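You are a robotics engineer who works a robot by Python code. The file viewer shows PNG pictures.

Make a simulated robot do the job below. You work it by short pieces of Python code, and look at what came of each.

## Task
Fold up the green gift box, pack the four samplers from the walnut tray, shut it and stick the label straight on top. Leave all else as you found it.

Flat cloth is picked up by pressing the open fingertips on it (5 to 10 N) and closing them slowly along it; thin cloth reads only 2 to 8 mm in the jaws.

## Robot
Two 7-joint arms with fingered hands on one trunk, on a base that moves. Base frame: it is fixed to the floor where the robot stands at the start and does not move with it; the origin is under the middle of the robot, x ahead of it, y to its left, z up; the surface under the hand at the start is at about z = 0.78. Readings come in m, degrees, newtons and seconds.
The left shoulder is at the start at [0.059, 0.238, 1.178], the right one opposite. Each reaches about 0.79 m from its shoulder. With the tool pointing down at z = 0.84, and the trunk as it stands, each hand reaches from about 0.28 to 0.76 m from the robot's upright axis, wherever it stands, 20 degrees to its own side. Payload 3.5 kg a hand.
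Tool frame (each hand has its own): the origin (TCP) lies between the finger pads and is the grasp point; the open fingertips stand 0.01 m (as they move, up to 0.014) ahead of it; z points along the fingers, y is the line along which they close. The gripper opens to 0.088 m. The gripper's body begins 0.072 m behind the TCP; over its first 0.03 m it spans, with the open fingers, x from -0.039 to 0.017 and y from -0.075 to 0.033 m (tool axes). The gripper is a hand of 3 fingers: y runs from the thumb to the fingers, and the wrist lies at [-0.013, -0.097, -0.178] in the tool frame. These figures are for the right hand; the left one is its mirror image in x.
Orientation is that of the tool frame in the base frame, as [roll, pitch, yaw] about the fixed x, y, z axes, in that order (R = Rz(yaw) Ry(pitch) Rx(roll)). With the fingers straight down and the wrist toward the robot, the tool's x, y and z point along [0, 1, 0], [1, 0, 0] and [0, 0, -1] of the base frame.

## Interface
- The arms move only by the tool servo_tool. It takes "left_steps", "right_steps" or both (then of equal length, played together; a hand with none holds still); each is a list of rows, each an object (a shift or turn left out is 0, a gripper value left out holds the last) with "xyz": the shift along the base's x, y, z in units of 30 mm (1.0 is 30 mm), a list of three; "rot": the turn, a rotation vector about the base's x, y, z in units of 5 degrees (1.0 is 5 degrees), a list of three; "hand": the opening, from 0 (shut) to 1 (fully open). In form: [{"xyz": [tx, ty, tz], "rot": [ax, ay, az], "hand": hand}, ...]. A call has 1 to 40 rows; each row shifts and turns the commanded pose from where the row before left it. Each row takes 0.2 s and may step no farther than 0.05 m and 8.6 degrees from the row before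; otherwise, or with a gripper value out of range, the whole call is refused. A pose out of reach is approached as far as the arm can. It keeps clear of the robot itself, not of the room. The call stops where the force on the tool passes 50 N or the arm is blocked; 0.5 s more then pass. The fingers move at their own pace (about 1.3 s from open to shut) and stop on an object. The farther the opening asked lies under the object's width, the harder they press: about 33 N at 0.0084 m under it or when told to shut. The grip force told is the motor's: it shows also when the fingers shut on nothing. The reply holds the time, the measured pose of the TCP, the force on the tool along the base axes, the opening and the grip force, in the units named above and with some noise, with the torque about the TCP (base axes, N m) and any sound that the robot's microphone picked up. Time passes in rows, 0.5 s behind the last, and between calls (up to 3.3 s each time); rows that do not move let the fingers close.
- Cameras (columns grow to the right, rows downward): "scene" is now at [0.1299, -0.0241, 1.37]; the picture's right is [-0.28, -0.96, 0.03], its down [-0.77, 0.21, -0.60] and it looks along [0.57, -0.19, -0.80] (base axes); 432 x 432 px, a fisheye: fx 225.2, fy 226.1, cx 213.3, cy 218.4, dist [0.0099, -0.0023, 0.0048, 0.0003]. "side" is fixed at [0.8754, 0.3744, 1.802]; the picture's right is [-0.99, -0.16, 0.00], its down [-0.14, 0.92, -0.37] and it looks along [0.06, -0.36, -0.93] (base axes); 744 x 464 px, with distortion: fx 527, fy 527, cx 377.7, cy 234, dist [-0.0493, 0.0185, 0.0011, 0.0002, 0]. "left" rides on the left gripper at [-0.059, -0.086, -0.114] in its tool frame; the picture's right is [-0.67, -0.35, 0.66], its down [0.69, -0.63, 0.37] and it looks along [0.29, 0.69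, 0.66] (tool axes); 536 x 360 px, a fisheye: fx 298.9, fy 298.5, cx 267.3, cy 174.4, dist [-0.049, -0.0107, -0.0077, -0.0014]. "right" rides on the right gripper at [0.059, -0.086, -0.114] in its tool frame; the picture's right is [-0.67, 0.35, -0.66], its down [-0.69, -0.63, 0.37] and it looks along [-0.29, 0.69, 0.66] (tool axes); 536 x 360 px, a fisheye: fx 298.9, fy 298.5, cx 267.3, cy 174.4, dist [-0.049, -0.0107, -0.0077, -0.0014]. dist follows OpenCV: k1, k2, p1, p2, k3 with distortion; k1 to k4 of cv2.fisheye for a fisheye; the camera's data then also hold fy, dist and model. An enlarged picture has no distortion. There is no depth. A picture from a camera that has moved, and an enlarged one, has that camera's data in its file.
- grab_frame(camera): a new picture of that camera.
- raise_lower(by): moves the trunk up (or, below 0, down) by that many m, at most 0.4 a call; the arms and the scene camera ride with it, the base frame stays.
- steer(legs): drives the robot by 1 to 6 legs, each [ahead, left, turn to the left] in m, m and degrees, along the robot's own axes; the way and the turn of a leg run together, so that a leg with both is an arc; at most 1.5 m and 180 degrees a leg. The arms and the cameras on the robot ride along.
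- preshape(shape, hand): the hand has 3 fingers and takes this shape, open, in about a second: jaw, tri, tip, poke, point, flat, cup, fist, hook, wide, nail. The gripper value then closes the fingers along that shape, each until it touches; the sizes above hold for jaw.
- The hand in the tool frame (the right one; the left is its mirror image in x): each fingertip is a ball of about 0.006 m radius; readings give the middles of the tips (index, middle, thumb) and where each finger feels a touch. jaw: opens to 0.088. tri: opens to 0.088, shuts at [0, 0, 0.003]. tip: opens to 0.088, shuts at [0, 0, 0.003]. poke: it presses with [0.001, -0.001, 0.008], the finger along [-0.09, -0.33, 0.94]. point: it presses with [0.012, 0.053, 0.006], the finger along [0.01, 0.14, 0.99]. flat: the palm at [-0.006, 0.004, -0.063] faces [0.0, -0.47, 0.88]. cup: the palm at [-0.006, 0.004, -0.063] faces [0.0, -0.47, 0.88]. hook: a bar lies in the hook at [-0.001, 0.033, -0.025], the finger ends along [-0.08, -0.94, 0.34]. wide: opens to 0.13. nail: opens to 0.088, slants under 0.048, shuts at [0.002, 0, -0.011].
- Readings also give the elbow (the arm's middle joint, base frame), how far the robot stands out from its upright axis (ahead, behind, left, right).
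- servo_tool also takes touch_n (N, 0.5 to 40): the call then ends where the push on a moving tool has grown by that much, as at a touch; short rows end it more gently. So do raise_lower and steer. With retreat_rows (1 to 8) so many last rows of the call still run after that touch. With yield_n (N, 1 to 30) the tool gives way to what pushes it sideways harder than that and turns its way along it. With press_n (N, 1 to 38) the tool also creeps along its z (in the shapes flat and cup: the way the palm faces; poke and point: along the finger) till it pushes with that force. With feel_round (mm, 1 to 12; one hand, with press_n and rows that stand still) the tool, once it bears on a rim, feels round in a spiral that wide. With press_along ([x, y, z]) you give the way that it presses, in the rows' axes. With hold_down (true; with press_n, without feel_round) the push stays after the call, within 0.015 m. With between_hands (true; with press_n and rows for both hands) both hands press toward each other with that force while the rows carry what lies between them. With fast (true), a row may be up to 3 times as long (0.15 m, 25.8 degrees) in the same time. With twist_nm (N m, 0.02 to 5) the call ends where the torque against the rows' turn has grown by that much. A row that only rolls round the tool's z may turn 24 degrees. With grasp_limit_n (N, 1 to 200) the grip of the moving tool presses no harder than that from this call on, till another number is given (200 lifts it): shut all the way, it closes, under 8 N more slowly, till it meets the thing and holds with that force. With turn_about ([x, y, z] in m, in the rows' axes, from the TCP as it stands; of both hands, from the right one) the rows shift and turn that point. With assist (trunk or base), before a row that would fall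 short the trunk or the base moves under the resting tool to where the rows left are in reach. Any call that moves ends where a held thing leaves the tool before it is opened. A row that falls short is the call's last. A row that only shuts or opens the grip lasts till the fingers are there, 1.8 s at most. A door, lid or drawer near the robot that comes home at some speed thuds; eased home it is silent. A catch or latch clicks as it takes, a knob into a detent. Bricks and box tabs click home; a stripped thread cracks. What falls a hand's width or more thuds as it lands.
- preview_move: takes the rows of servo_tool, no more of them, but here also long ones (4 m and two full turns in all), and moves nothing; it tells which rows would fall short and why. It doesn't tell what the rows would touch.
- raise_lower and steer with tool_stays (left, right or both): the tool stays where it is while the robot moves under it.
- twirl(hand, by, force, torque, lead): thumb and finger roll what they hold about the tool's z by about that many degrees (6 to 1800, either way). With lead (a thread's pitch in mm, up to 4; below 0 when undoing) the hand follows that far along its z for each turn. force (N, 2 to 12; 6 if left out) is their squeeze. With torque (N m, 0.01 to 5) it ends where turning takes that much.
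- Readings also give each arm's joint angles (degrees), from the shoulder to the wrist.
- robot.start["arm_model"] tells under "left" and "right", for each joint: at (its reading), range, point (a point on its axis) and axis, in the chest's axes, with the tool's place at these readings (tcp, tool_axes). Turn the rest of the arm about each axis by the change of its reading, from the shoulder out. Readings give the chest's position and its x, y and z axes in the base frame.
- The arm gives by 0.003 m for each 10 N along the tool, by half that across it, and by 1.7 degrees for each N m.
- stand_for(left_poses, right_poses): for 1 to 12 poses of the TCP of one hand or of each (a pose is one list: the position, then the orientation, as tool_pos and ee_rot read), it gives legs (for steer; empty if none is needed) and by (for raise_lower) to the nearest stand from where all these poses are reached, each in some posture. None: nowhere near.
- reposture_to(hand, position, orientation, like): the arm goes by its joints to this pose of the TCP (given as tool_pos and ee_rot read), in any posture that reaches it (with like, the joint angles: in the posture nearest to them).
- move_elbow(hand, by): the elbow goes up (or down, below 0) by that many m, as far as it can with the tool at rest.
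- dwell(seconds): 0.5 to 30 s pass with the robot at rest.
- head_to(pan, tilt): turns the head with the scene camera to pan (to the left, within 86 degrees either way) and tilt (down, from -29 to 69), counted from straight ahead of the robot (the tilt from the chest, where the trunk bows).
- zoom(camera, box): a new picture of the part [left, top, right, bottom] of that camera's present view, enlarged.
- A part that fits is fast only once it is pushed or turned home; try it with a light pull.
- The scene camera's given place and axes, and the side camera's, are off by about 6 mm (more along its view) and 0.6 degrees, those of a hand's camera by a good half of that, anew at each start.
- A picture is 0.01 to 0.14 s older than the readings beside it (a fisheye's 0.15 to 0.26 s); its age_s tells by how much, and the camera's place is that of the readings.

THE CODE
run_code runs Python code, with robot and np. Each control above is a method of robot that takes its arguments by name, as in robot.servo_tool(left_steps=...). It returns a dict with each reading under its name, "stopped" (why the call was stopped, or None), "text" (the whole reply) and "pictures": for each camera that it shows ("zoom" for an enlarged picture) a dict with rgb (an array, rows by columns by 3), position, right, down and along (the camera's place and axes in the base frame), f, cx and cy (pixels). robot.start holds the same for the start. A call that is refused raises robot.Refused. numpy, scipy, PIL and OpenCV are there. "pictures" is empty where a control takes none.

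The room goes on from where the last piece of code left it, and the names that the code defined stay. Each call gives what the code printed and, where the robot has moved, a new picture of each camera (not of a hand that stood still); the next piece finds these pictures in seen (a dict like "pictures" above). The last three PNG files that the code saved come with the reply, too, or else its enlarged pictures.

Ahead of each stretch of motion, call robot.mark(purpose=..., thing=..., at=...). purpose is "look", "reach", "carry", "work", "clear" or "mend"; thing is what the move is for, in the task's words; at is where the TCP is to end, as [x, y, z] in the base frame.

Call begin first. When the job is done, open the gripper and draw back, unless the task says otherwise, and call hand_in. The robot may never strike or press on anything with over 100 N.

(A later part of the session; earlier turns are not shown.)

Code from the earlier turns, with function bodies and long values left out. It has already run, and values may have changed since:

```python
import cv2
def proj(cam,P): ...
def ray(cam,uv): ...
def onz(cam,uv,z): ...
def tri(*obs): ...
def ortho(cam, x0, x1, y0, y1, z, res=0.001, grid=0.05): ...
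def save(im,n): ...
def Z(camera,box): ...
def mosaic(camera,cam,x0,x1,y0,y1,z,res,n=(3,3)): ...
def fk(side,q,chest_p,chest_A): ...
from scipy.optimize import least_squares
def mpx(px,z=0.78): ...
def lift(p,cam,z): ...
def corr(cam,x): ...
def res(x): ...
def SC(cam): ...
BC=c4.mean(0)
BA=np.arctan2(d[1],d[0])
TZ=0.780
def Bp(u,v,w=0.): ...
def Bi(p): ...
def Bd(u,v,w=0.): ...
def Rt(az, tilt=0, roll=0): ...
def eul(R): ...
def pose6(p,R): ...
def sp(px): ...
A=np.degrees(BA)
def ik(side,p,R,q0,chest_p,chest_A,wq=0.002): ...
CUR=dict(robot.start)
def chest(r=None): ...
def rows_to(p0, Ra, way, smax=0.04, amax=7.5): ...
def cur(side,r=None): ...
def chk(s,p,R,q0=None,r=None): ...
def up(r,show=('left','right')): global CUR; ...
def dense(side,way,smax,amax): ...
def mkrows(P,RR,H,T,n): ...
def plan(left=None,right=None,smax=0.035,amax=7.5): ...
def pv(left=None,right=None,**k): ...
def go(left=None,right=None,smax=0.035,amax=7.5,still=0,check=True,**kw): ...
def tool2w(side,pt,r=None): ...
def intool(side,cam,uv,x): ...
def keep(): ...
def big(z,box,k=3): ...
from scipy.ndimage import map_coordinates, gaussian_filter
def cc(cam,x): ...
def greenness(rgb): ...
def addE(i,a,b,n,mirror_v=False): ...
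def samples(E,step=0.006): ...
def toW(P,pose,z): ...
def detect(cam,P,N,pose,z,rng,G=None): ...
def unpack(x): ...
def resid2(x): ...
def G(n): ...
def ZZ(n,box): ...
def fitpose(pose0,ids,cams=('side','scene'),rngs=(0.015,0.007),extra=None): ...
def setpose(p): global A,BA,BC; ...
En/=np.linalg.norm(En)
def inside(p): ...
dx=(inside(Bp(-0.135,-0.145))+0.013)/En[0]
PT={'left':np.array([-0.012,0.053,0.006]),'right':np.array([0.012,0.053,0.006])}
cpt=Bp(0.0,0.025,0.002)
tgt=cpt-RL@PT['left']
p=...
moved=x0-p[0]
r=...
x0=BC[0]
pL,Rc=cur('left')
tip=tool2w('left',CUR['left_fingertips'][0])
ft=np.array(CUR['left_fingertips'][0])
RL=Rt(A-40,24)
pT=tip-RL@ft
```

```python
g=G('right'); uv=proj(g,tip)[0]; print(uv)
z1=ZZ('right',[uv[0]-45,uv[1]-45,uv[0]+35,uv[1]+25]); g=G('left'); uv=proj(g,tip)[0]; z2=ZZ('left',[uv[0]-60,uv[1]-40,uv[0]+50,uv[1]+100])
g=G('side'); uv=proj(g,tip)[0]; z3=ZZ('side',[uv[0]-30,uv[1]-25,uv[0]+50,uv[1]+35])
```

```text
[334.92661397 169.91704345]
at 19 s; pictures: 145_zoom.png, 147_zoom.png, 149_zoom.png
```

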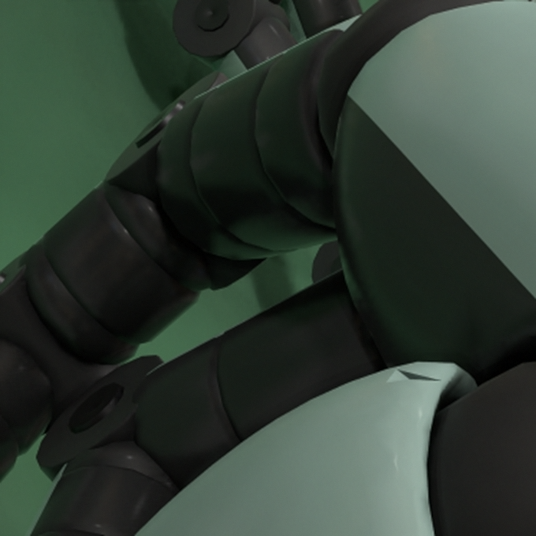

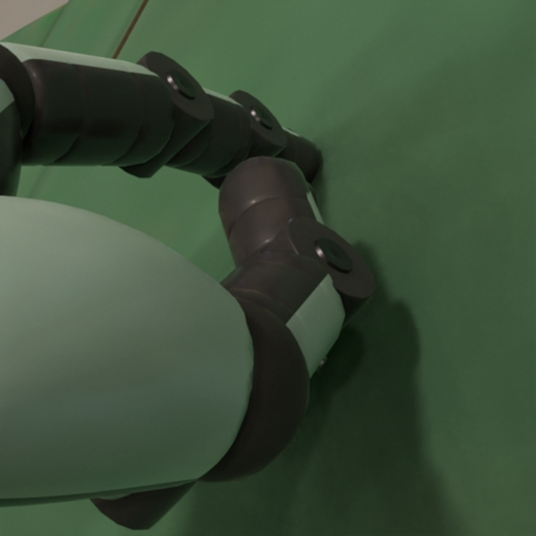

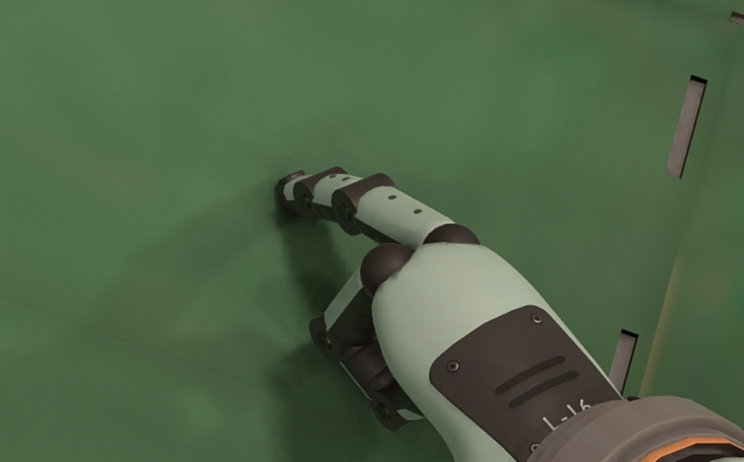

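```python
RL=Rt(A-35,0); cpt=Bp(0.0,0.03,0.0)
tgt=cpt-RL@np.array([0,0.088,-0.010]); chk('left',tgt,RL); chk('left',tgt-[0.115,0,0],RL)
robot.mark(purpose='mend',thing='green gift box (flat hand on the base)',at=tgt.tolist())
r=go(left=[(tgt+[0,0,0.03],RL,None)])
r=up(robot.preshape(shape='flat',hand='left'),['left']); print(r['left_fingertips'],[Bi(tool2w('left',t)).round(4) for t in r['left_fingertips']])
```

```text
left [ 0.596 -0.026  0.77 ] [ 58.  12. -35.  68.  60. -73.  15.] err 0.0 0.0 elbow [0.32 0.24 0.92] wrist [0.54 0.05 0.95]
left [ 0.481 -0.026  0.77 ] [ 42.  15. -37.  99.  54. -89.  33.] err 0.0 0.0 elbow [0.25 0.27 0.87] wrist [0.42 0.05 0.95]
t 20.0 stopped: None
   left joints allow a turn about the tool's z of : [50.0, -90.0]
   left [0.5937, -0.0246, 0.7972] box [-0.0745  0.0814  0.0172] rot [-179.1, -0.5, 42.2] F [0.8, 0.5, 0.0] open 0.0806 grip 0.1 q [59.8, 13.6, -34.3, 72.8, 62.8, -80.1, 20.5]
t 20.9 stopped: None
   left [0.5938, -0.0249, 0.7971] box [-0.0743  0.0811  0.0171] rot [-179.1, -0.5, 42.1] F [-0.6, -0.6, -0.1] open 0.0806 grip 0.0 q [59.8, 13.5, -34.3, 72.7, 62.8, -80.1, 20.4]
[[-0.0083, 0.0776, -0.0177], [0.0089, 0.0817, -0.0085], [-0.0359, 0.0476, -0.0395]] [array([-0.0157,  0.0292,  0.0335]), array([-0.0024,  0.041 ,  0.0244]), array([-0.0559,  0.0237,  0.0555])]
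at 21 s; pictures: scene, left, side
```

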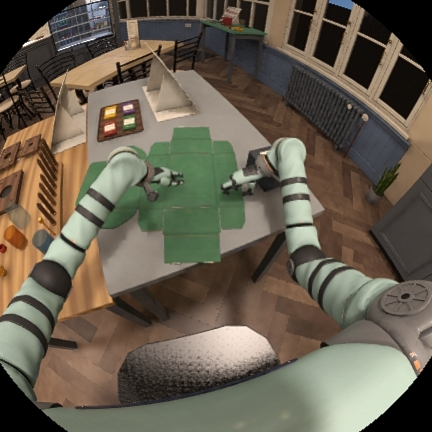

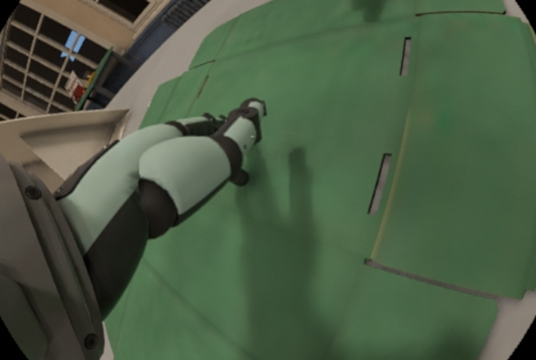

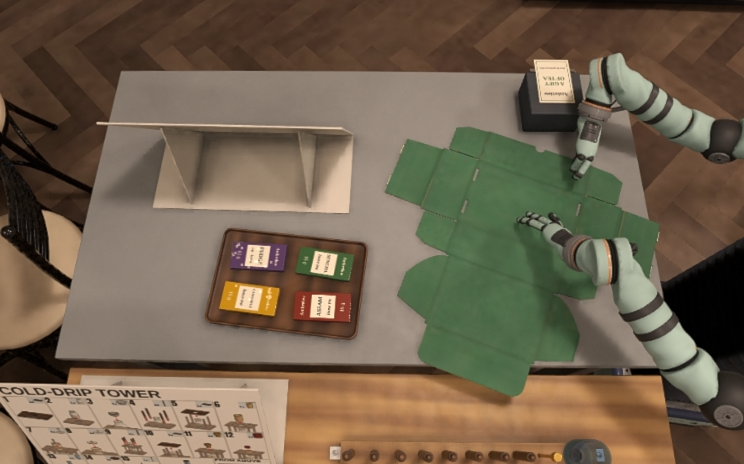

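```python
pL,_=cur('left'); x0=BC[0]; dx=(inside(Bp(-0.135,-0.145))+0.013)/En[0]
robot.mark(purpose='carry',thing='green gift box (draw it to the table edge)',at=(pL-[dx,0,0.02]).tolist())
r=go(left=[(pL-[0,0,0.016],RL,None)],still=5,press_n=6,press_along=[0,0,-1],hold_down=True); print(r['left_fingertips'])
pL,_=cur('left')
r=go(left=[(pL-[0.03,0,0],RL,None)],smax=0.012,press_n=6,press_along=[0,0,-1],hold_down=True)
try: p=fitpose([BC[0]-0.02,BC[1],BA],range(8),rngs=(0.03,0.012,0.007))
except Exception as e: print(e); p=[x0,BC[1],BA]
moved=x0-p[0]; print('moved',moved)
if moved>0.018:
    setpose(p); d2=(inside(Bp(-0.135,-0.145))+0.013)/En[0]; pL,_=cur('left'); print(d2)
    r=go(left=[(pL-[d2,0,0],RL,None)],smax=0.016,still=1,press_n=6,press_along=[0,0,-1],hold_down=True)
    setpose(fitpose([BC[0]-d2,BC[1],BA],range(8),rngs=(0.025,0.012,0.007)))
    print(inside(Bp(-0.135,-0.145)),inside(Bp(-0.118,-0.155)))
```

```text
t 22.6 stopped: None
   left_mean force : [-0.03, 0.36, 1.05]
   left_still pressing with : 6
   left_touch : [None, [0.0088, 0.0904, -0.013], None]
   right_mean force : [-0.14, 0.13, -0.13]
   left joints allow a turn about the tool's z of : [50.0, -90.0]
   left [0.5944, -0.0248, 0.7686] box [-0.0737  0.0813 -0.0114] rot [179.5, 0.0, 42.2] F [-1.5, 1.4, 2.7] open 0.0806 grip 0.0 q [57.5, 12.9, -34.8, 70.0, 60.4, -73.7, 16.1]
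[[-0.0099, 0.0796, -0.0206], [0.0091, 0.0907, -0.0184], [-0.0341, 0.048, -0.039]]
t 23.7 stopped: None
   left_still pressing with : 6
   left_touch : [None, [0.0105, 0.0909, -0.0154], None]
   left joints allow a turn about the tool's z of : [70.0, -80.0]
   left [0.5656, -0.026, 0.7678] box [-0.1016  0.0739 -0.0122] rot [179.5, -0.1, 43.0] F [1.7, -0.1, 4.5] open 0.0806 grip 0.0 q [53.0, 14.1, -36.0, 79.4, 57.7, -77.6, 22.8]
pose [ 0.6426 -0.1185] -12.86 n 294 med mm 0.47
moved 0.00609133440689591
at 24 s; pictures: scene, left, side
```

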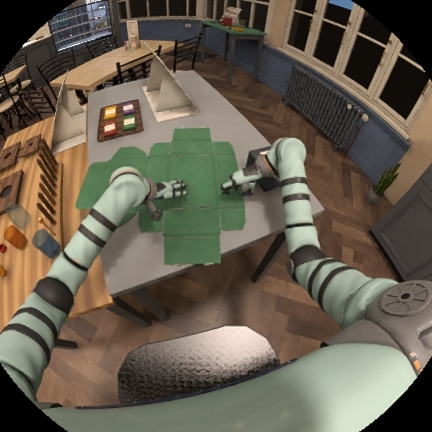

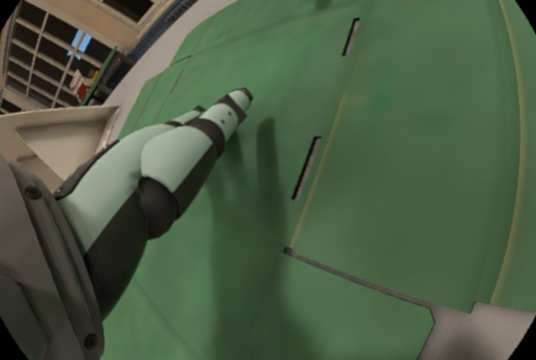

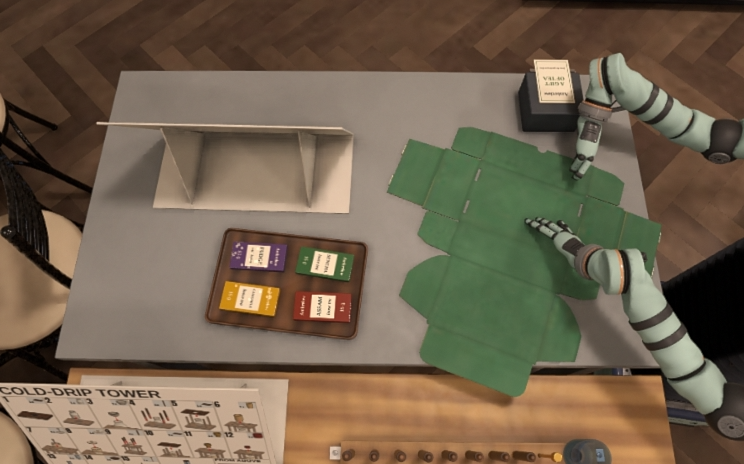

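```python
setpose(p); x0=BC[0]; pL,_=cur('left')
print(Bi(tool2w('left',CUR['left_fingertips'][1])))
rows=[{}]*3+[{'xyz':(Bd(-0.002,0,0)/0.03).tolist()}]*12
r=up(robot.servo_tool(left_steps=rows,press_n=10,press_along=[0,0,-1],hold_down=True),['left']); print(r['left_fingertips'])
p=fitpose([BC[0]-0.012,BC[1],BA],range(8),rngs=(0.02,0.012,0.007)); print('moved',x0-p[0])
```

```text
[-0.01460307  0.02976654  0.00721467]
t 27.2 stopped: None
   left_still pressing with : 10
   left_touch : [None, [0.0091, 0.0899, -0.0144], None]
   left joints allow a turn about the tool's z of : [80.0, -80.0]
   left [0.5431, -0.0211, 0.7672] box [-0.1186  0.0728 -0.0128] rot [178.4, -0.1, 43.2] F [3.0, -2.4, 10.3] open 0.0806 grip 0.1 q [49.1, 15.6, -36.6, 86.3, 56.1, -78.7, 25.6]
[[-0.0108, 0.0823, -0.0228], [0.0093, 0.0898, -0.0185], [-0.0341, 0.048, -0.039]]
pose [ 0.6349 -0.1169] -13.29 n 293 med mm 0.48
moved 0.007645766957805833
at 27 s; pictures: scene, left, side
```

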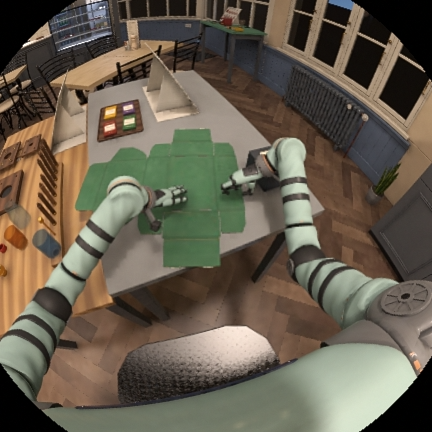

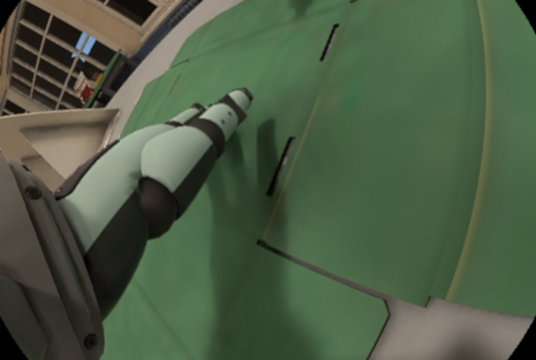

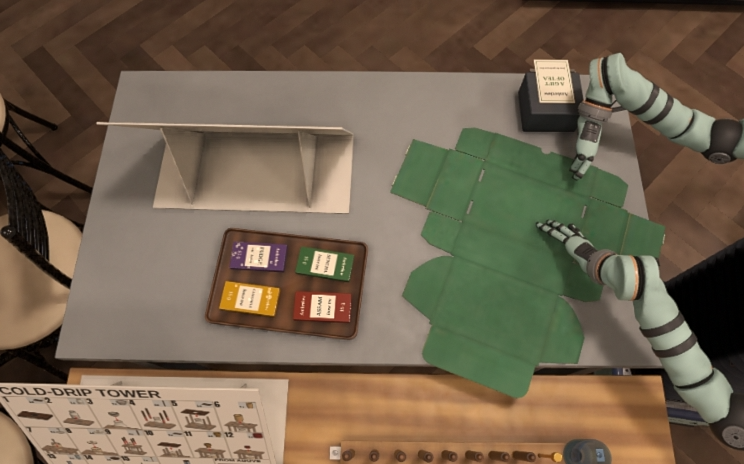

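```python
setpose(p)
z1=ZZ('side',[430,360,680,464]); z2=ZZ('scene',[0,150,110,270])
```

```text
at 27 s; pictures: 165_zoom.png, 166_zoom.png
```

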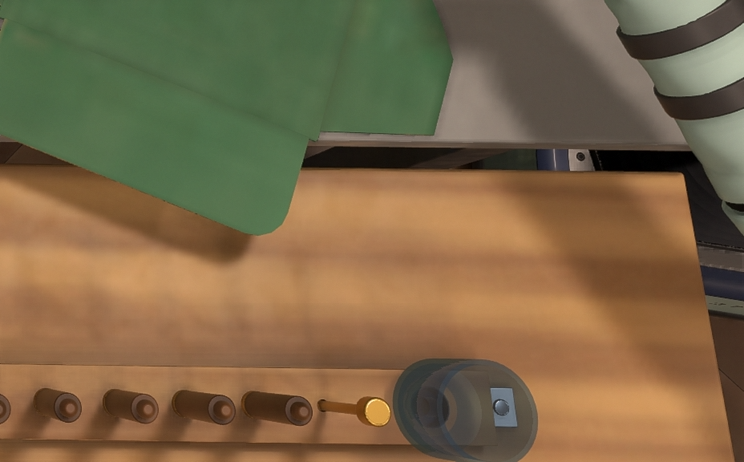

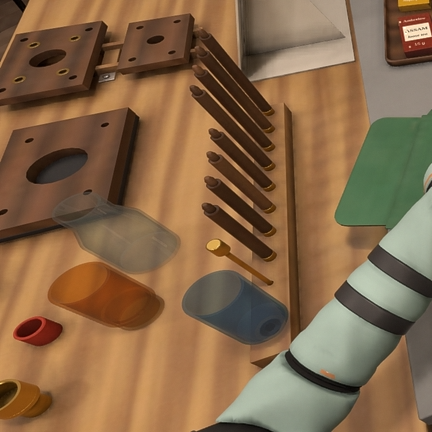

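```python
for n,a,b in [('brass',(374,411),(215,245)),('post1',(301,411),(208,208)),('post2',(222,409),(210,182)),('post4',(66,407),(215,133)),('glass',(490,410),(211,292))]:
    print(n,tri((z1,a),(z2,b)))
print(Bp(-0.08,0.35),Bp(-0.105,0.377),Bp(-0.105,0.306))
```

```text
brass (array([0.57350334, 0.36497084, 0.8354647 ]), [0.0003336123206628599, 0.0003336123206626415])
post1 (array([0.61922037, 0.37129009, 0.84937765]), [0.00028311678629272145, 0.00028311678629268627])
post2 (array([0.66327509, 0.37750044, 0.84810962]), [0.0009665674361056812, 0.0009665674361056876])
post4 (array([0.75219333, 0.38902285, 0.84801506]), [0.00015482355022025524, 0.00015482355022019865])
glass (array([0.50749305, 0.35489883, 0.83770138]), [0.0008358095265494678, 0.0008358095265495575])
[0.63752736 0.24207159 0.78      ] [0.61940385 0.27409562 0.78      ] [0.60308192 0.20499718 0.78      ]
at 27 s; pictures: none, as the robot has not moved
```

```python
FL={'left':np.array([-0.001,0.086,-0.018]),'right':np.array([0.001,0.086,-0.018])}  # between the two flat fingertips
RL=Rt(A-5,0); pre=Bp(-0.124,0.351,-0.012)-RL@FL['left']
RRh=Rt(A+90,10); hR=Bp(-0.06,-0.04,0.008)-RRh@np.array([0.0017,-0.0256,-0.0124])
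pL,_=cur('left'); pR,_=cur('right')
robot.mark(purpose='reach',thing='green gift box (lid and base)',at=pre.tolist())
r=go(left=[(pL+[0,0.015,0.04],None,None),(pre+[0,0,0.045],RL,None),(pre+[0,0,0.03],RL,None)],right=[(pR+[0,0,0.012],None,None,3),(hR+[0,0,0.012],RRh,None,5),(hR+[0,0,0.004],RRh,None)])
r=up(robot.servo_tool(right_steps=[{}]*5,press_n=9,press_along=[0,0,-1],hold_down=True),['right'])
print([Bi(tool2w('left',t)).round(4) for t in r['left_fingertips']])
```

```text
t 30.5 stopped: None
   left joints allow a turn about the tool's z of : [260.0, -150.0]
   right joints allow a turn about the tool's z of : [90.0, -60.0]
   left [0.5134, 0.2816, 0.7722] box [-0.2099  0.3599 -0.0078] rot [-178.1, 0.3, 71.0] F [0.1, -0.1, 0.0] open 0.0 grip 0.0 q [23.8, 45.3, -12.8, 107.2, 66.6, -82.9, 34.0]
   right [0.5744, -0.1157, 0.7847] box [-0.0592 -0.0127  0.0047] rot [170.1, 0.0, 166.9] F [0.5, -0.5, -0.5] open 0.0398 grip 0.0 q [45.9, 11.7, 3.8, 74.0, 88.6, -107.7, -29.0]
t 31.7 stopped: None
   left_mean force : [0.36, -0.02, -0.19]
   right_mean force : [-0.22, -0.44, 7.12]
   right_still pressing with : 9
   right_touch : [None, None, [-0.0032, -0.0278, -0.0062]]
   right joints allow a turn about the tool's z of : [90.0, -60.0]
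   right [0.575, -0.1155, 0.782] box [-0.0587 -0.0124  0.002 ] rot [170.5, 0.2, 166.9] F [-0.1, 0.1, 9.9] open 0.0393 grip 0.1 q [45.9, 11.7, 3.6, 73.4, 88.0, -107.2, -29.6]
[array([-0.1304,  0.3421,  0.0104]), array([-0.1208,  0.3603,  0.0069]), array([-0.1647,  0.3214,  0.0298])]
at 32 s; pictures: scene, right, left, side
```

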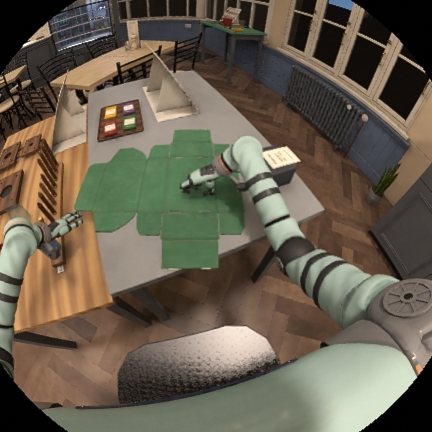

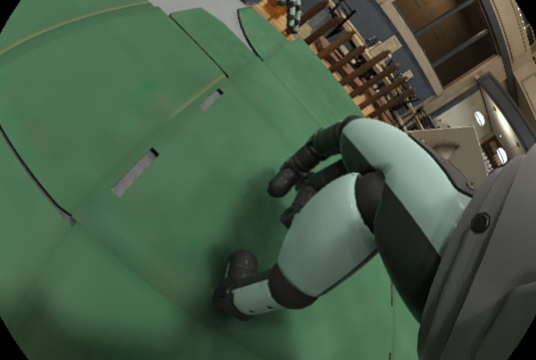

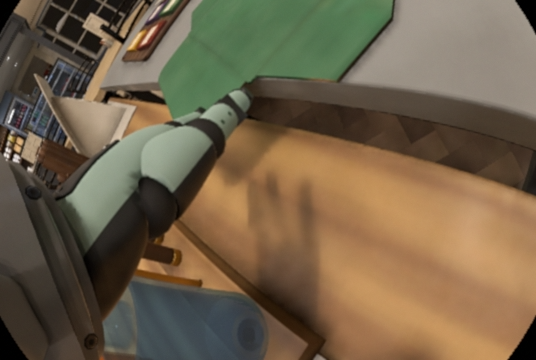

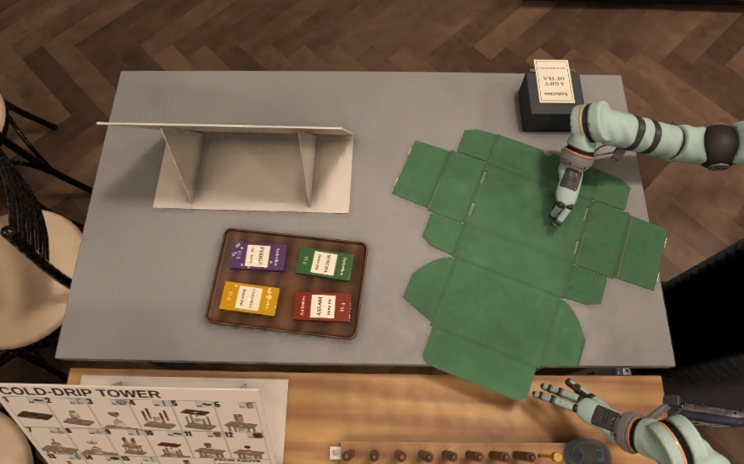

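```python
def arcv(u,rho,th,off=0.009,v0=0.078,sgn=1):
    t=np.radians(th); return Bp(u,sgn*(v0+rho*np.cos(t)+off*np.sin(t)),0.001+rho*np.sin(t)-off*np.cos(t))
def tipway(side,pts,ofs,h=None): return [(p-R@ofs,R,h) for p,R in pts]
pts=[(Bp(-0.122,0.351,-0.012),RL),(Bp(-0.087,0.351,-0.012),RL)]+[(arcv(-0.087+0.0003*max(th-10,0),0.272,th),Rt(A-5-max(th-10,0)*0.5,0)) for th in (5,10,15,20,25,30,35,40)]
robot.mark(purpose='work',thing='green gift box (raise the back wall and lid)',at=(pts[-1][0]-pts[-1][1]@FL['left']).tolist())
r=go(left=tipway('left',pts,FL['left']),smax=0.018,still=3)
print([Bi(tool2w('left',t)).round(4) for t in r['left_fingertips']])
z1=ZZ('scene',[70,110,260,280])
```

```text
t 35.4 stopped: None
   left_mean force : [-1.19, 1.33, -0.89]
   left_touch : [None, [0.0073, 0.0855, -0.0311], None]
   right_mean force : [1.91, -2.47, 9.21]
   right_still pressing with : 9
   right_touch : [None, None, [-0.0031, -0.0273, -0.0062]]
   left joints allow a turn about the tool's z of : [100.0, -90.0]
   left [0.5538, 0.232, 0.9311] box [-0.1592  0.321   0.1511] rot [-179.7, 0.3, 57.0] F [-0.5, 1.0, -1.1] open 0.0 grip 0.0 q [47.7, 50.7, -14.2, 105.3, 92.7, -100.7, 36.9]
[array([-0.0864,  0.2844,  0.1715]), array([-0.0727,  0.2997,  0.1683]), array([-0.1252,  0.2728,  0.19  ])]
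at 35 s; pictures: scene, left, side, 173_zoom.png
```

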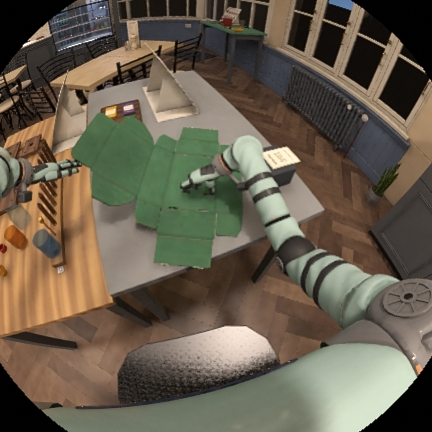

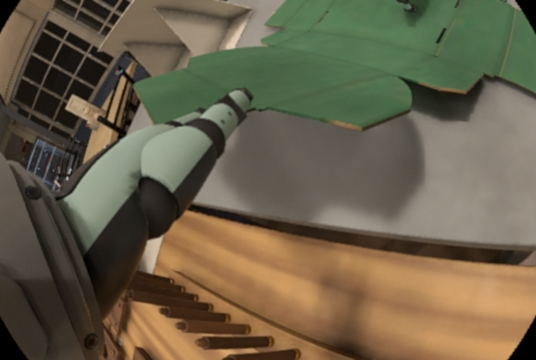

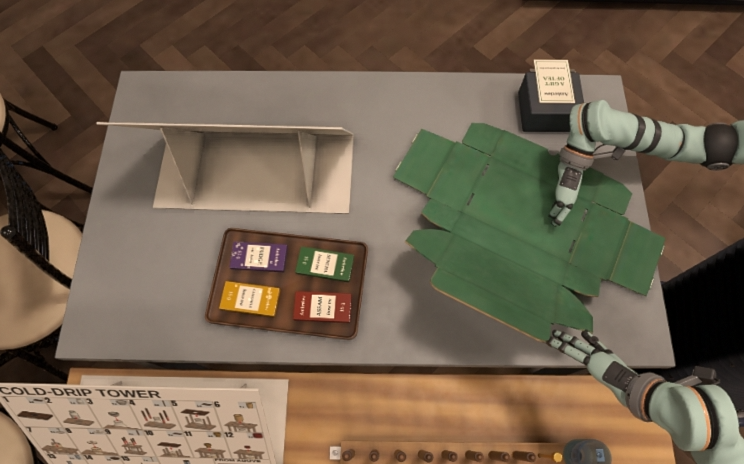

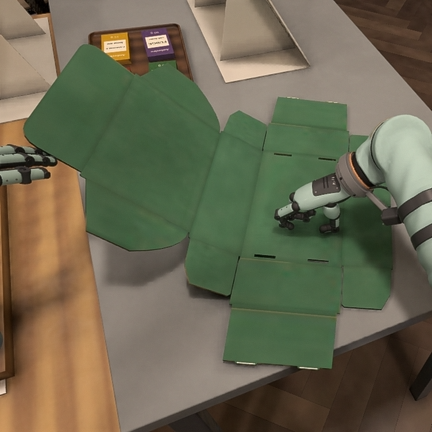

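```python
def RX(a): c,s=np.cos(a),np.sin(a); return np.array([[1,0,0,0],[0,c,-s,0],[0,s,c,0],[0,0,0,1.]])
def RY(a): c,s=np.cos(a),np.sin(a); return np.array([[c,0,s,0],[0,1,0,0],[-s,0,c,0],[0,0,0,1.]])
def RZ(a): c,s=np.cos(a),np.sin(a); return np.array([[c,-s,0,0],[s,c,0,0],[0,0,1,0],[0,0,0,1.]])
def TR(x,y,z=0): T=np.eye(4); T[:3,3]=x,y,z; return T
HU,HV=0.1188,0.078
ear=[(0,0.003),(0.066,0.003),(0.0718,0.008),(0.0718,0.059),(0.047,0.072),(0,0.0745)]
dust=[(0,0.001),(0.017,0.006),(0.033,0.018),(0.052,0.040),(0.069,0.063),(0.069,0.116),(0,0.142)]
tuck=[(-0.105,0),(0.105,0),(0.105,0.05),(0.099,0.064),(0.085,0.072),(-0.085,0.072),(-0.099,0.064),(-0.105,0.05)]
def rect(a,b,c,d): return [(a,c),(b,c),(b,d),(a,d)]
def panels(S):
    r=np.radians; g=lambda k:r(S.get(k,0.))
    B=TR(S['x'],S['y'],0.7808+S.get('z',0))@RZ(g('a'))@RX(g('rx'))@RY(g('ry')); out={'base':(B,rect(-HU,HU,-HV,HV))}
    for nm,sv,hh in(('F',-1,0.0768),('B',1,0.0785)):
        W=B@TR(0,sv*HV)@RX(sv*g(nm)); out[nm]=(W,rect(-0.1176,0.1176,0,sv*hh))
        for e,su in(('L',-1),('R',1)):
            out['e'+nm+e]=(W@TR(su*0.1176,0)@RY(-su*g('e'+nm+e)),[(su*a,sv*b) for a,b in ear])
    L=out['B'][0]@TR(0,0.0785)@RX(g('lid')); out['lid']=(L,rect(-0.1103,0.1103,0,0.149))
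    out['tuck']=(L@TR(0,0.149)@RX(g('tuck')),tuck)
    for e,su in(('L',-1),('R',1)):
        out['d'+e]=(L@TR(su*0.1103,0)@RY(-su*g('d'+e)),[(su*a,b) for a,b in dust])
        O=B@TR(su*HU,0)@RY(-su*g('o'+e)); out['o'+e]=(O,rect(0,su*0.081,-0.0775,0.0775))
        Sp=O@TR(su*0.081,0)@RY(-su*g('i'+e)/2); out['s'+e]=(Sp,rect(0,su*0.0065,-0.074,0.074))
        out['i'+e]=(Sp@TR(su*0.0065,0)@RY(-su*g('i'+e)/2),[(0,-0.074),(su*0.077,-0.0706),(su*0.077,0.0706),(0,0.074)])
    return out
def PP(S,k,a,b,c=0.): T=panels(S)[k][0]; return (T@np.array([a,b,c,1.]))[:3]
def outline(S,step=0.006):
    P=[];T=[];K=[]
    for k,(M,poly) in panels(S).items():
        q=np.array([(a,b,0,1) for a,b in poly],float)
        for i in range(len(q)):
            a,b=q[i],q[(i+1)%len(q)]; n=int(np.linalg.norm(b-a)/step)
            if n<1: continue
            t=((np.arange(n)+0.5)/n)[:,None]; P.append(((a+(b-a)*t)@M.T)[:,:3]); d=M@(b-a); T.append(np.tile(d[:3]/np.linalg.norm(d),(n,1))); K+=[k]*n
    return np.vstack(P),np.vstack(T),np.array(K)
def polyuv(cam,M,poly):
    q=np.array([(a,b,0,1) for a,b in poly],float); pts=[]
    for i in range(len(q)): pts+=[q[i]+(q[(i+1)%len(q)]-q[i])*t for t in np.linspace(0,1,8,endpoint=False)]
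    return proj(cam,(np.array(pts)@M.T)[:,:3])
def overlay(cam,S,k=1):
    im=cv2.resize(cam['rgb'],None,fx=k,fy=k,interpolation=cv2.INTER_CUBIC)
    for n,(M,poly) in panels(S).items():
        uv=polyuv(cam,M,poly)
        if np.abs(uv).max()<5000: cv2.polylines(im,[(((uv+0.5)*k-0.5)*16).astype(np.int32)],True,(255,230,60),1,cv2.LINE_AA,4)
    return im
def fitbox(S,free,cams,rngs=(0.02,0.012,0.006,0.004),pts=(),sig=15.):
    S=dict(S); S0_=dict(S); Gs=[greenness(c['rgb']) for c in cams]
    sc=np.array([0.01 if k in'xyz' else 3. for k in free])
    for rng in rngs:
        P,T,K=outline(S); O=[]
        for c,g in zip(cams,Gs):
            H,W=g.shape; mask=np.zeros((H,W),np.uint8)
            for n,(M,poly) in panels(S).items():
                uv=polyuv(c,M,poly)
                if np.abs(uv).max()<5000: cv2.fillPoly(mask,[(uv*16).astype(np.int32)],1,8,4)
            a=proj(c,P); t=proj(c,P+T*0.001)-a; t/=np.maximum(np.linalg.norm(t,axis=1),1e-9)[:,None]; n=np.stack([t[:,1],-t[:,0]],1)
            ppm=c['f']/np.linalg.norm(P-c['position'],axis=1); J=[];U=[];N=[]
            for j in range(len(P)):
                R_=max(rng*ppm[j],3.5)
                if not(R_+3<a[j,0]<W-R_-4 and R_+3<a[j,1]<H-R_-4): continue
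                m1=mask[int(round(a[j,1]+2.5*n[j,1])),int(round(a[j,0]+2.5*n[j,0]))]; m2=mask[int(round(a[j,1]-2.5*n[j,1])),int(round(a[j,0]-2.5*n[j,0]))]
                if m1==m2: continue
                nn=n[j] if m2 else -n[j]; ts=np.linspace(-R_,R_,61); uv=a[j]+ts[:,None]*nn
                v=map_coordinates(g,[uv[:,1],uv[:,0]],order=1); gi,go_=v[:6].mean(),v[-6:].mean()
                if gi<0.23 or go_>0.06: continue
                m=(gi+max(go_,-0.03))/2; k=np.where((v[:-1]>=m)&(v[1:]<m))[0]
                if len(k)!=1: continue
                k=k[0]; f=(v[k]-m)/(v[k]-v[k+1]); J.append(j);U.append(uv[k]*(1-f)+uv[k+1]*f);N.append(nn/ppm[j])
            if J: O.append((c,np.array(J),np.array(U),np.array(N)))
        def f(x):
            S2={**S,**dict(zip(free,x))}; P=outline(S2)[0]
            R=[((proj(c,P[J])-U)*N).sum(1)/0.001 for c,J,U,N in O]
            for c,k,a,b,uv in pts:
                p=PP(S2,k,a,b); R.append((proj(c,p)[0]-uv)*np.linalg.norm(p-c['position'])/c['f']/0.0004)
            return np.concatenate(R+[(x-np.array([S0_.get(k,0.) for k in free]))/sc/(sig/3)])
        o=least_squares(f,[S.get(k,0.) for k in free],loss='soft_l1',x_scale=sc); S.update(dict(zip(free,map(float,o.x))))
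    try: sd=np.sqrt(np.diag(np.linalg.inv(o.jac.T@o.jac)))
    except: sd=np.zeros(len(free))
    print({k:(round(S[k],4) if k in'xyz' else round(S[k],1)) for k in free},'sd',np.round(sd,1),'n',len(o.fun),'med',np.median(np.abs(o.fun)).round(2))
    return S
def views(S,cams=('side','scene'),pad=8):
    out=[]
    for n in cams:
        g=G(n); H,W=g['rgb'].shape[:2]; uv=proj(g,outline(S,0.03)[0]); uv=uv[np.abs(uv).max(1)<3000]
        lo=np.clip(uv.min(0)-pad,0,[W,H]); hi=np.clip(uv.max(0)+pad,0,[W,H]); out.append(ZZ(n,[*lo,*hi]))
    return out
def show(S,V):
    for i,c in enumerate(V): save(overlay(c,S,2 if c['rgb'].shape[1]<600 else 1.5),'v%d.png'%i)
ST=dict(x=0.628,y=-0.128,a=-22,B=20,lid=30,tuck=5)
V=views(ST,('side','scene'))+[G('left')]
ST=fitbox(ST,['x','y','a','B','lid','tuck','rx'],V,rngs=(0.035,0.025,0.015,0.008,0.005)); show(ST,V)
```

```text
{'x': 0.6344, 'y': -0.1212, 'a': -19.2, 'B': 28.9, 'lid': 8.7, 'tuck': 4.7, 'rx': 3.3} sd [0.  0.  0.  0.4 0.4 0.4 0.2] n 521 med 1.19
at 35 s; pictures: v0.png, v1.png, v2.png
```

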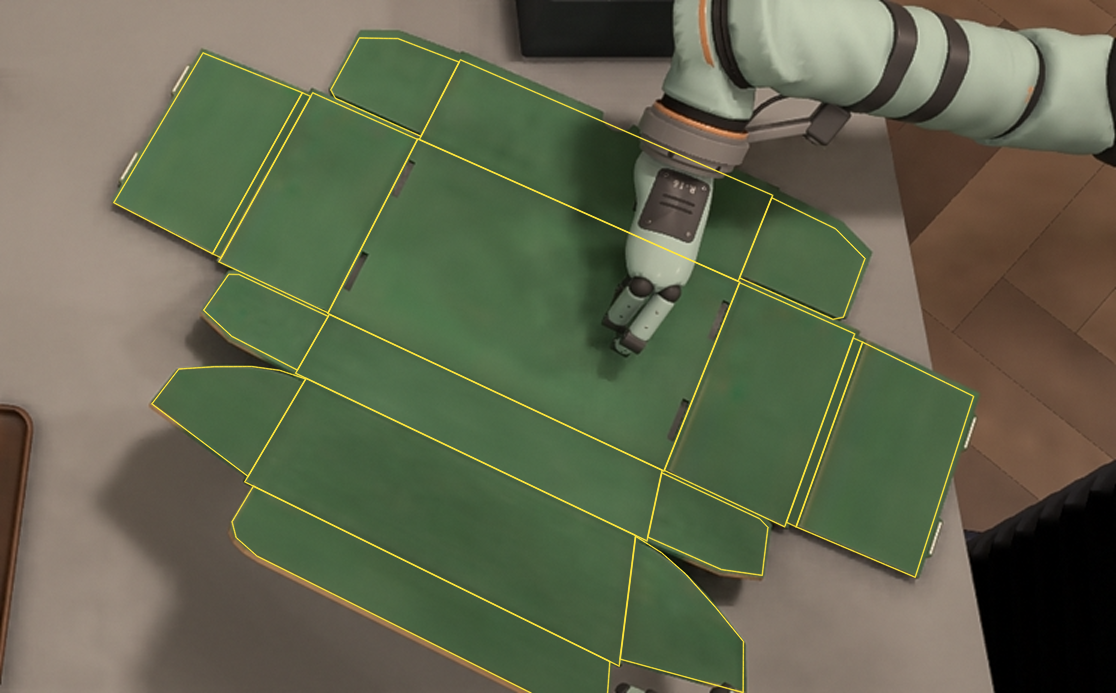

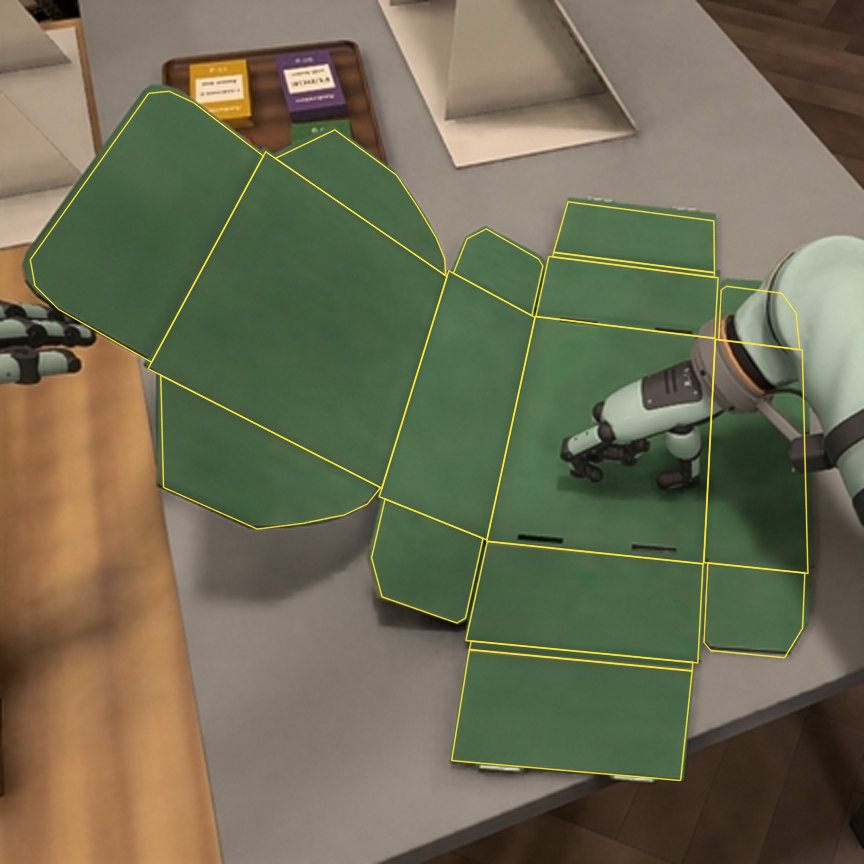

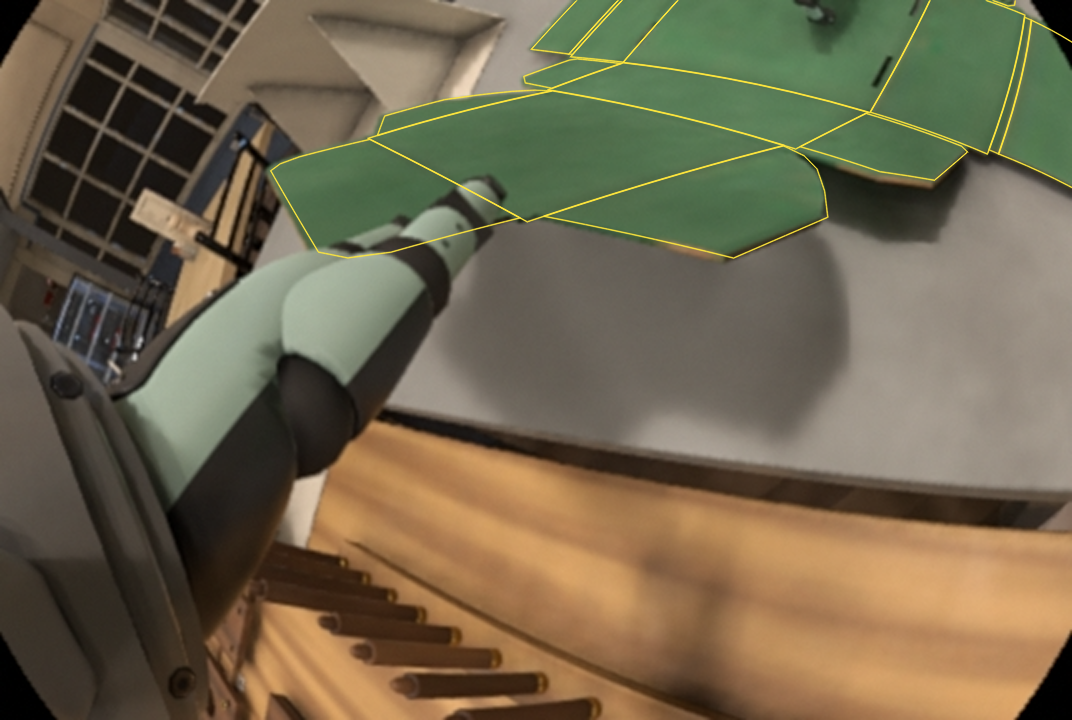

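```python
setpose([ST['x'],ST['y'],np.radians(ST['a'])])
def inpanel(S,k,p): T=panels(S)[k][0]; return (np.linalg.inv(T)@np.r_[p,1])[:3]
for t in CUR['left_fingertips']:
    w=tool2w('left',t); print(Bi(w).round(4),inpanel(ST,'tuck',w).round(4))
print('R thumb',Bi(tool2w('right',CUR['right_fingertips'][2])))
g=G('left'); z1=ZZ('left',[150,60,300,170]); z2=ZZ('side',[520,300,620,380])
for th,u,az,t in [(44,-0.09,-45,15),(55,-0.06,-50,15),(75,-0.05,-55,15),(95,-0.05,-55,20),(112,-0.05,-55,20)]:
    R=Rt(A+az,t); chk('left',arcv(u,0.25,th)-R@FL['left'],R)
```

```text
[-0.1164  0.2781  0.1715] [-0.1164  0.034   0.0037]
[-0.1043  0.2948  0.1683] [-0.1043  0.0433 -0.0105]
[-0.1537  0.2625  0.19  ] [-0.1537  0.0363  0.0278]
R thumb [-0.05431629 -0.04042071  0.01127783]
left [0.603 0.229 0.909] [  50.   37.   -1.   79.  109. -100.  -17.] err 0.0 0.0 elbow [0.29 0.38 0.95] wrist [0.55 0.36 1.06]
left [0.626 0.188 0.941] [  59.   34.   -4.   71.  110. -104.  -17.] err 0.0 0.0 elbow [0.33 0.35 0.97] wrist [0.59 0.32 1.09]
left [0.617 0.114 0.981] [  66.   29.   -9.   73.  110. -105.  -10.] err 0.0 0.0 elbow [0.35 0.32 0.99] wrist [0.59 0.25 1.13]
left [0.589 0.029 0.985] [ 64.  23. -13.  83. 103. -94.  -5.] err 0.0 0.0 elbow [0.34 0.3  0.97] wrist [0.56 0.18 1.12]
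left [ 0.565 -0.039  0.97 ] [ 64.  18. -20.  86.  94. -88.  -1.] err 0.0 0.0 elbow [0.34 0.27 0.96] wrist [0.54 0.11 1.1 ]
at 35 s; pictures: 181_zoom.png, 182_zoom.png
```

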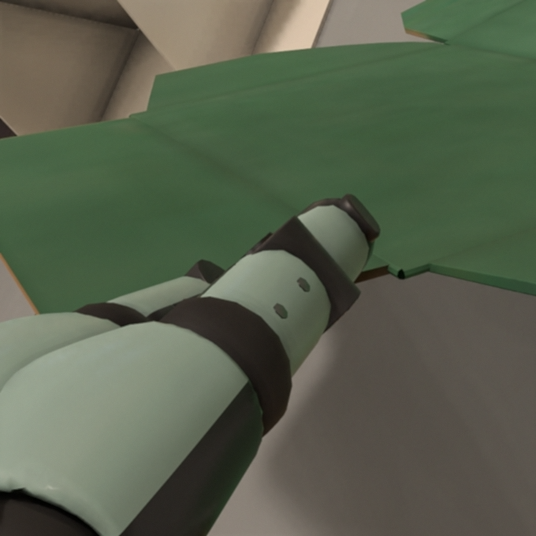

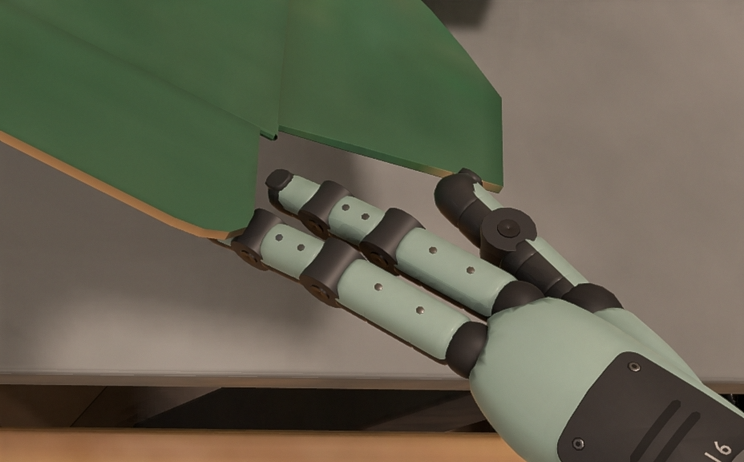

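```python
MT=np.array(CUR['left_fingertips'][1]); m0=tool2w('left',MT); print(Bi(m0))
Ra=Rt(A-52,15,22)
pts=[(m0+Bd(0.008,0,0.001),Ra)]
for th,u,ro in [(45,-0.08,22),(50,-0.062,20),(55,-0.05,18),(60,-0.045,16),(65,-0.045,14),(70,-0.045,12),(75,-0.045,10),(80,-0.045,8),(85,-0.045,6)]:
    pts.append((arcv(u,0.268,th),Rt(A-55,15,ro)))
print(Bi(pts[1][0]))
robot.mark(purpose='work',thing='green gift box (raise the back wall and lid)',at=(pts[-1][0]-pts[-1][1]@MT).tolist())
r=go(left=tipway('left',pts,MT),smax=0.02,amax=6,still=3)
ST.update(B=74,rx=0); V=views(ST,('side','scene'))+[G('right')]
ST=fitbox(ST,['x','y','a','B','lid','tuck','rx'],V,rngs=(0.03,0.02,0.012,0.007,0.005)); show(ST,V)
```

```text
[-0.10426593  0.29475454  0.16828849]
[-0.08        0.27386858  0.18414066]
t 40.5 stopped: None
   left_mean force : [0.24, 0.69, -0.33]
   left_touch : [[-0.0132, 0.0876, -0.0214], None, None]
   right_mean force : [0.58, -0.45, 8.61]
   right_still pressing with : 9
   right_touch : [None, None, [-0.0008, -0.0288, -0.0041]]
   left joints allow a turn about the tool's z of : [90.0, -120.0]
   left [0.6016, 0.0737, 1.0077] box [-0.0952  0.1732  0.2277] rot [164.4, -6.5, 16.0] F [0.4, 0.5, 0.2] open 0.0 grip 0.1 q [66.9, 33.2, -17.4, 84.7, 106.4, -94.4, -5.9]
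{'x': 0.6334, 'y': -0.1224, 'a': -20.2, 'B': 80.5, 'lid': 8.7, 'tuck': 1.8, 'rx': -0.8} sd [0.  0.  0.  0.3 0.4 0.5 0.1] n 541 med 0.59
at 40 s; pictures: scene, left, side, v0.png, v1.png, v2.png
```

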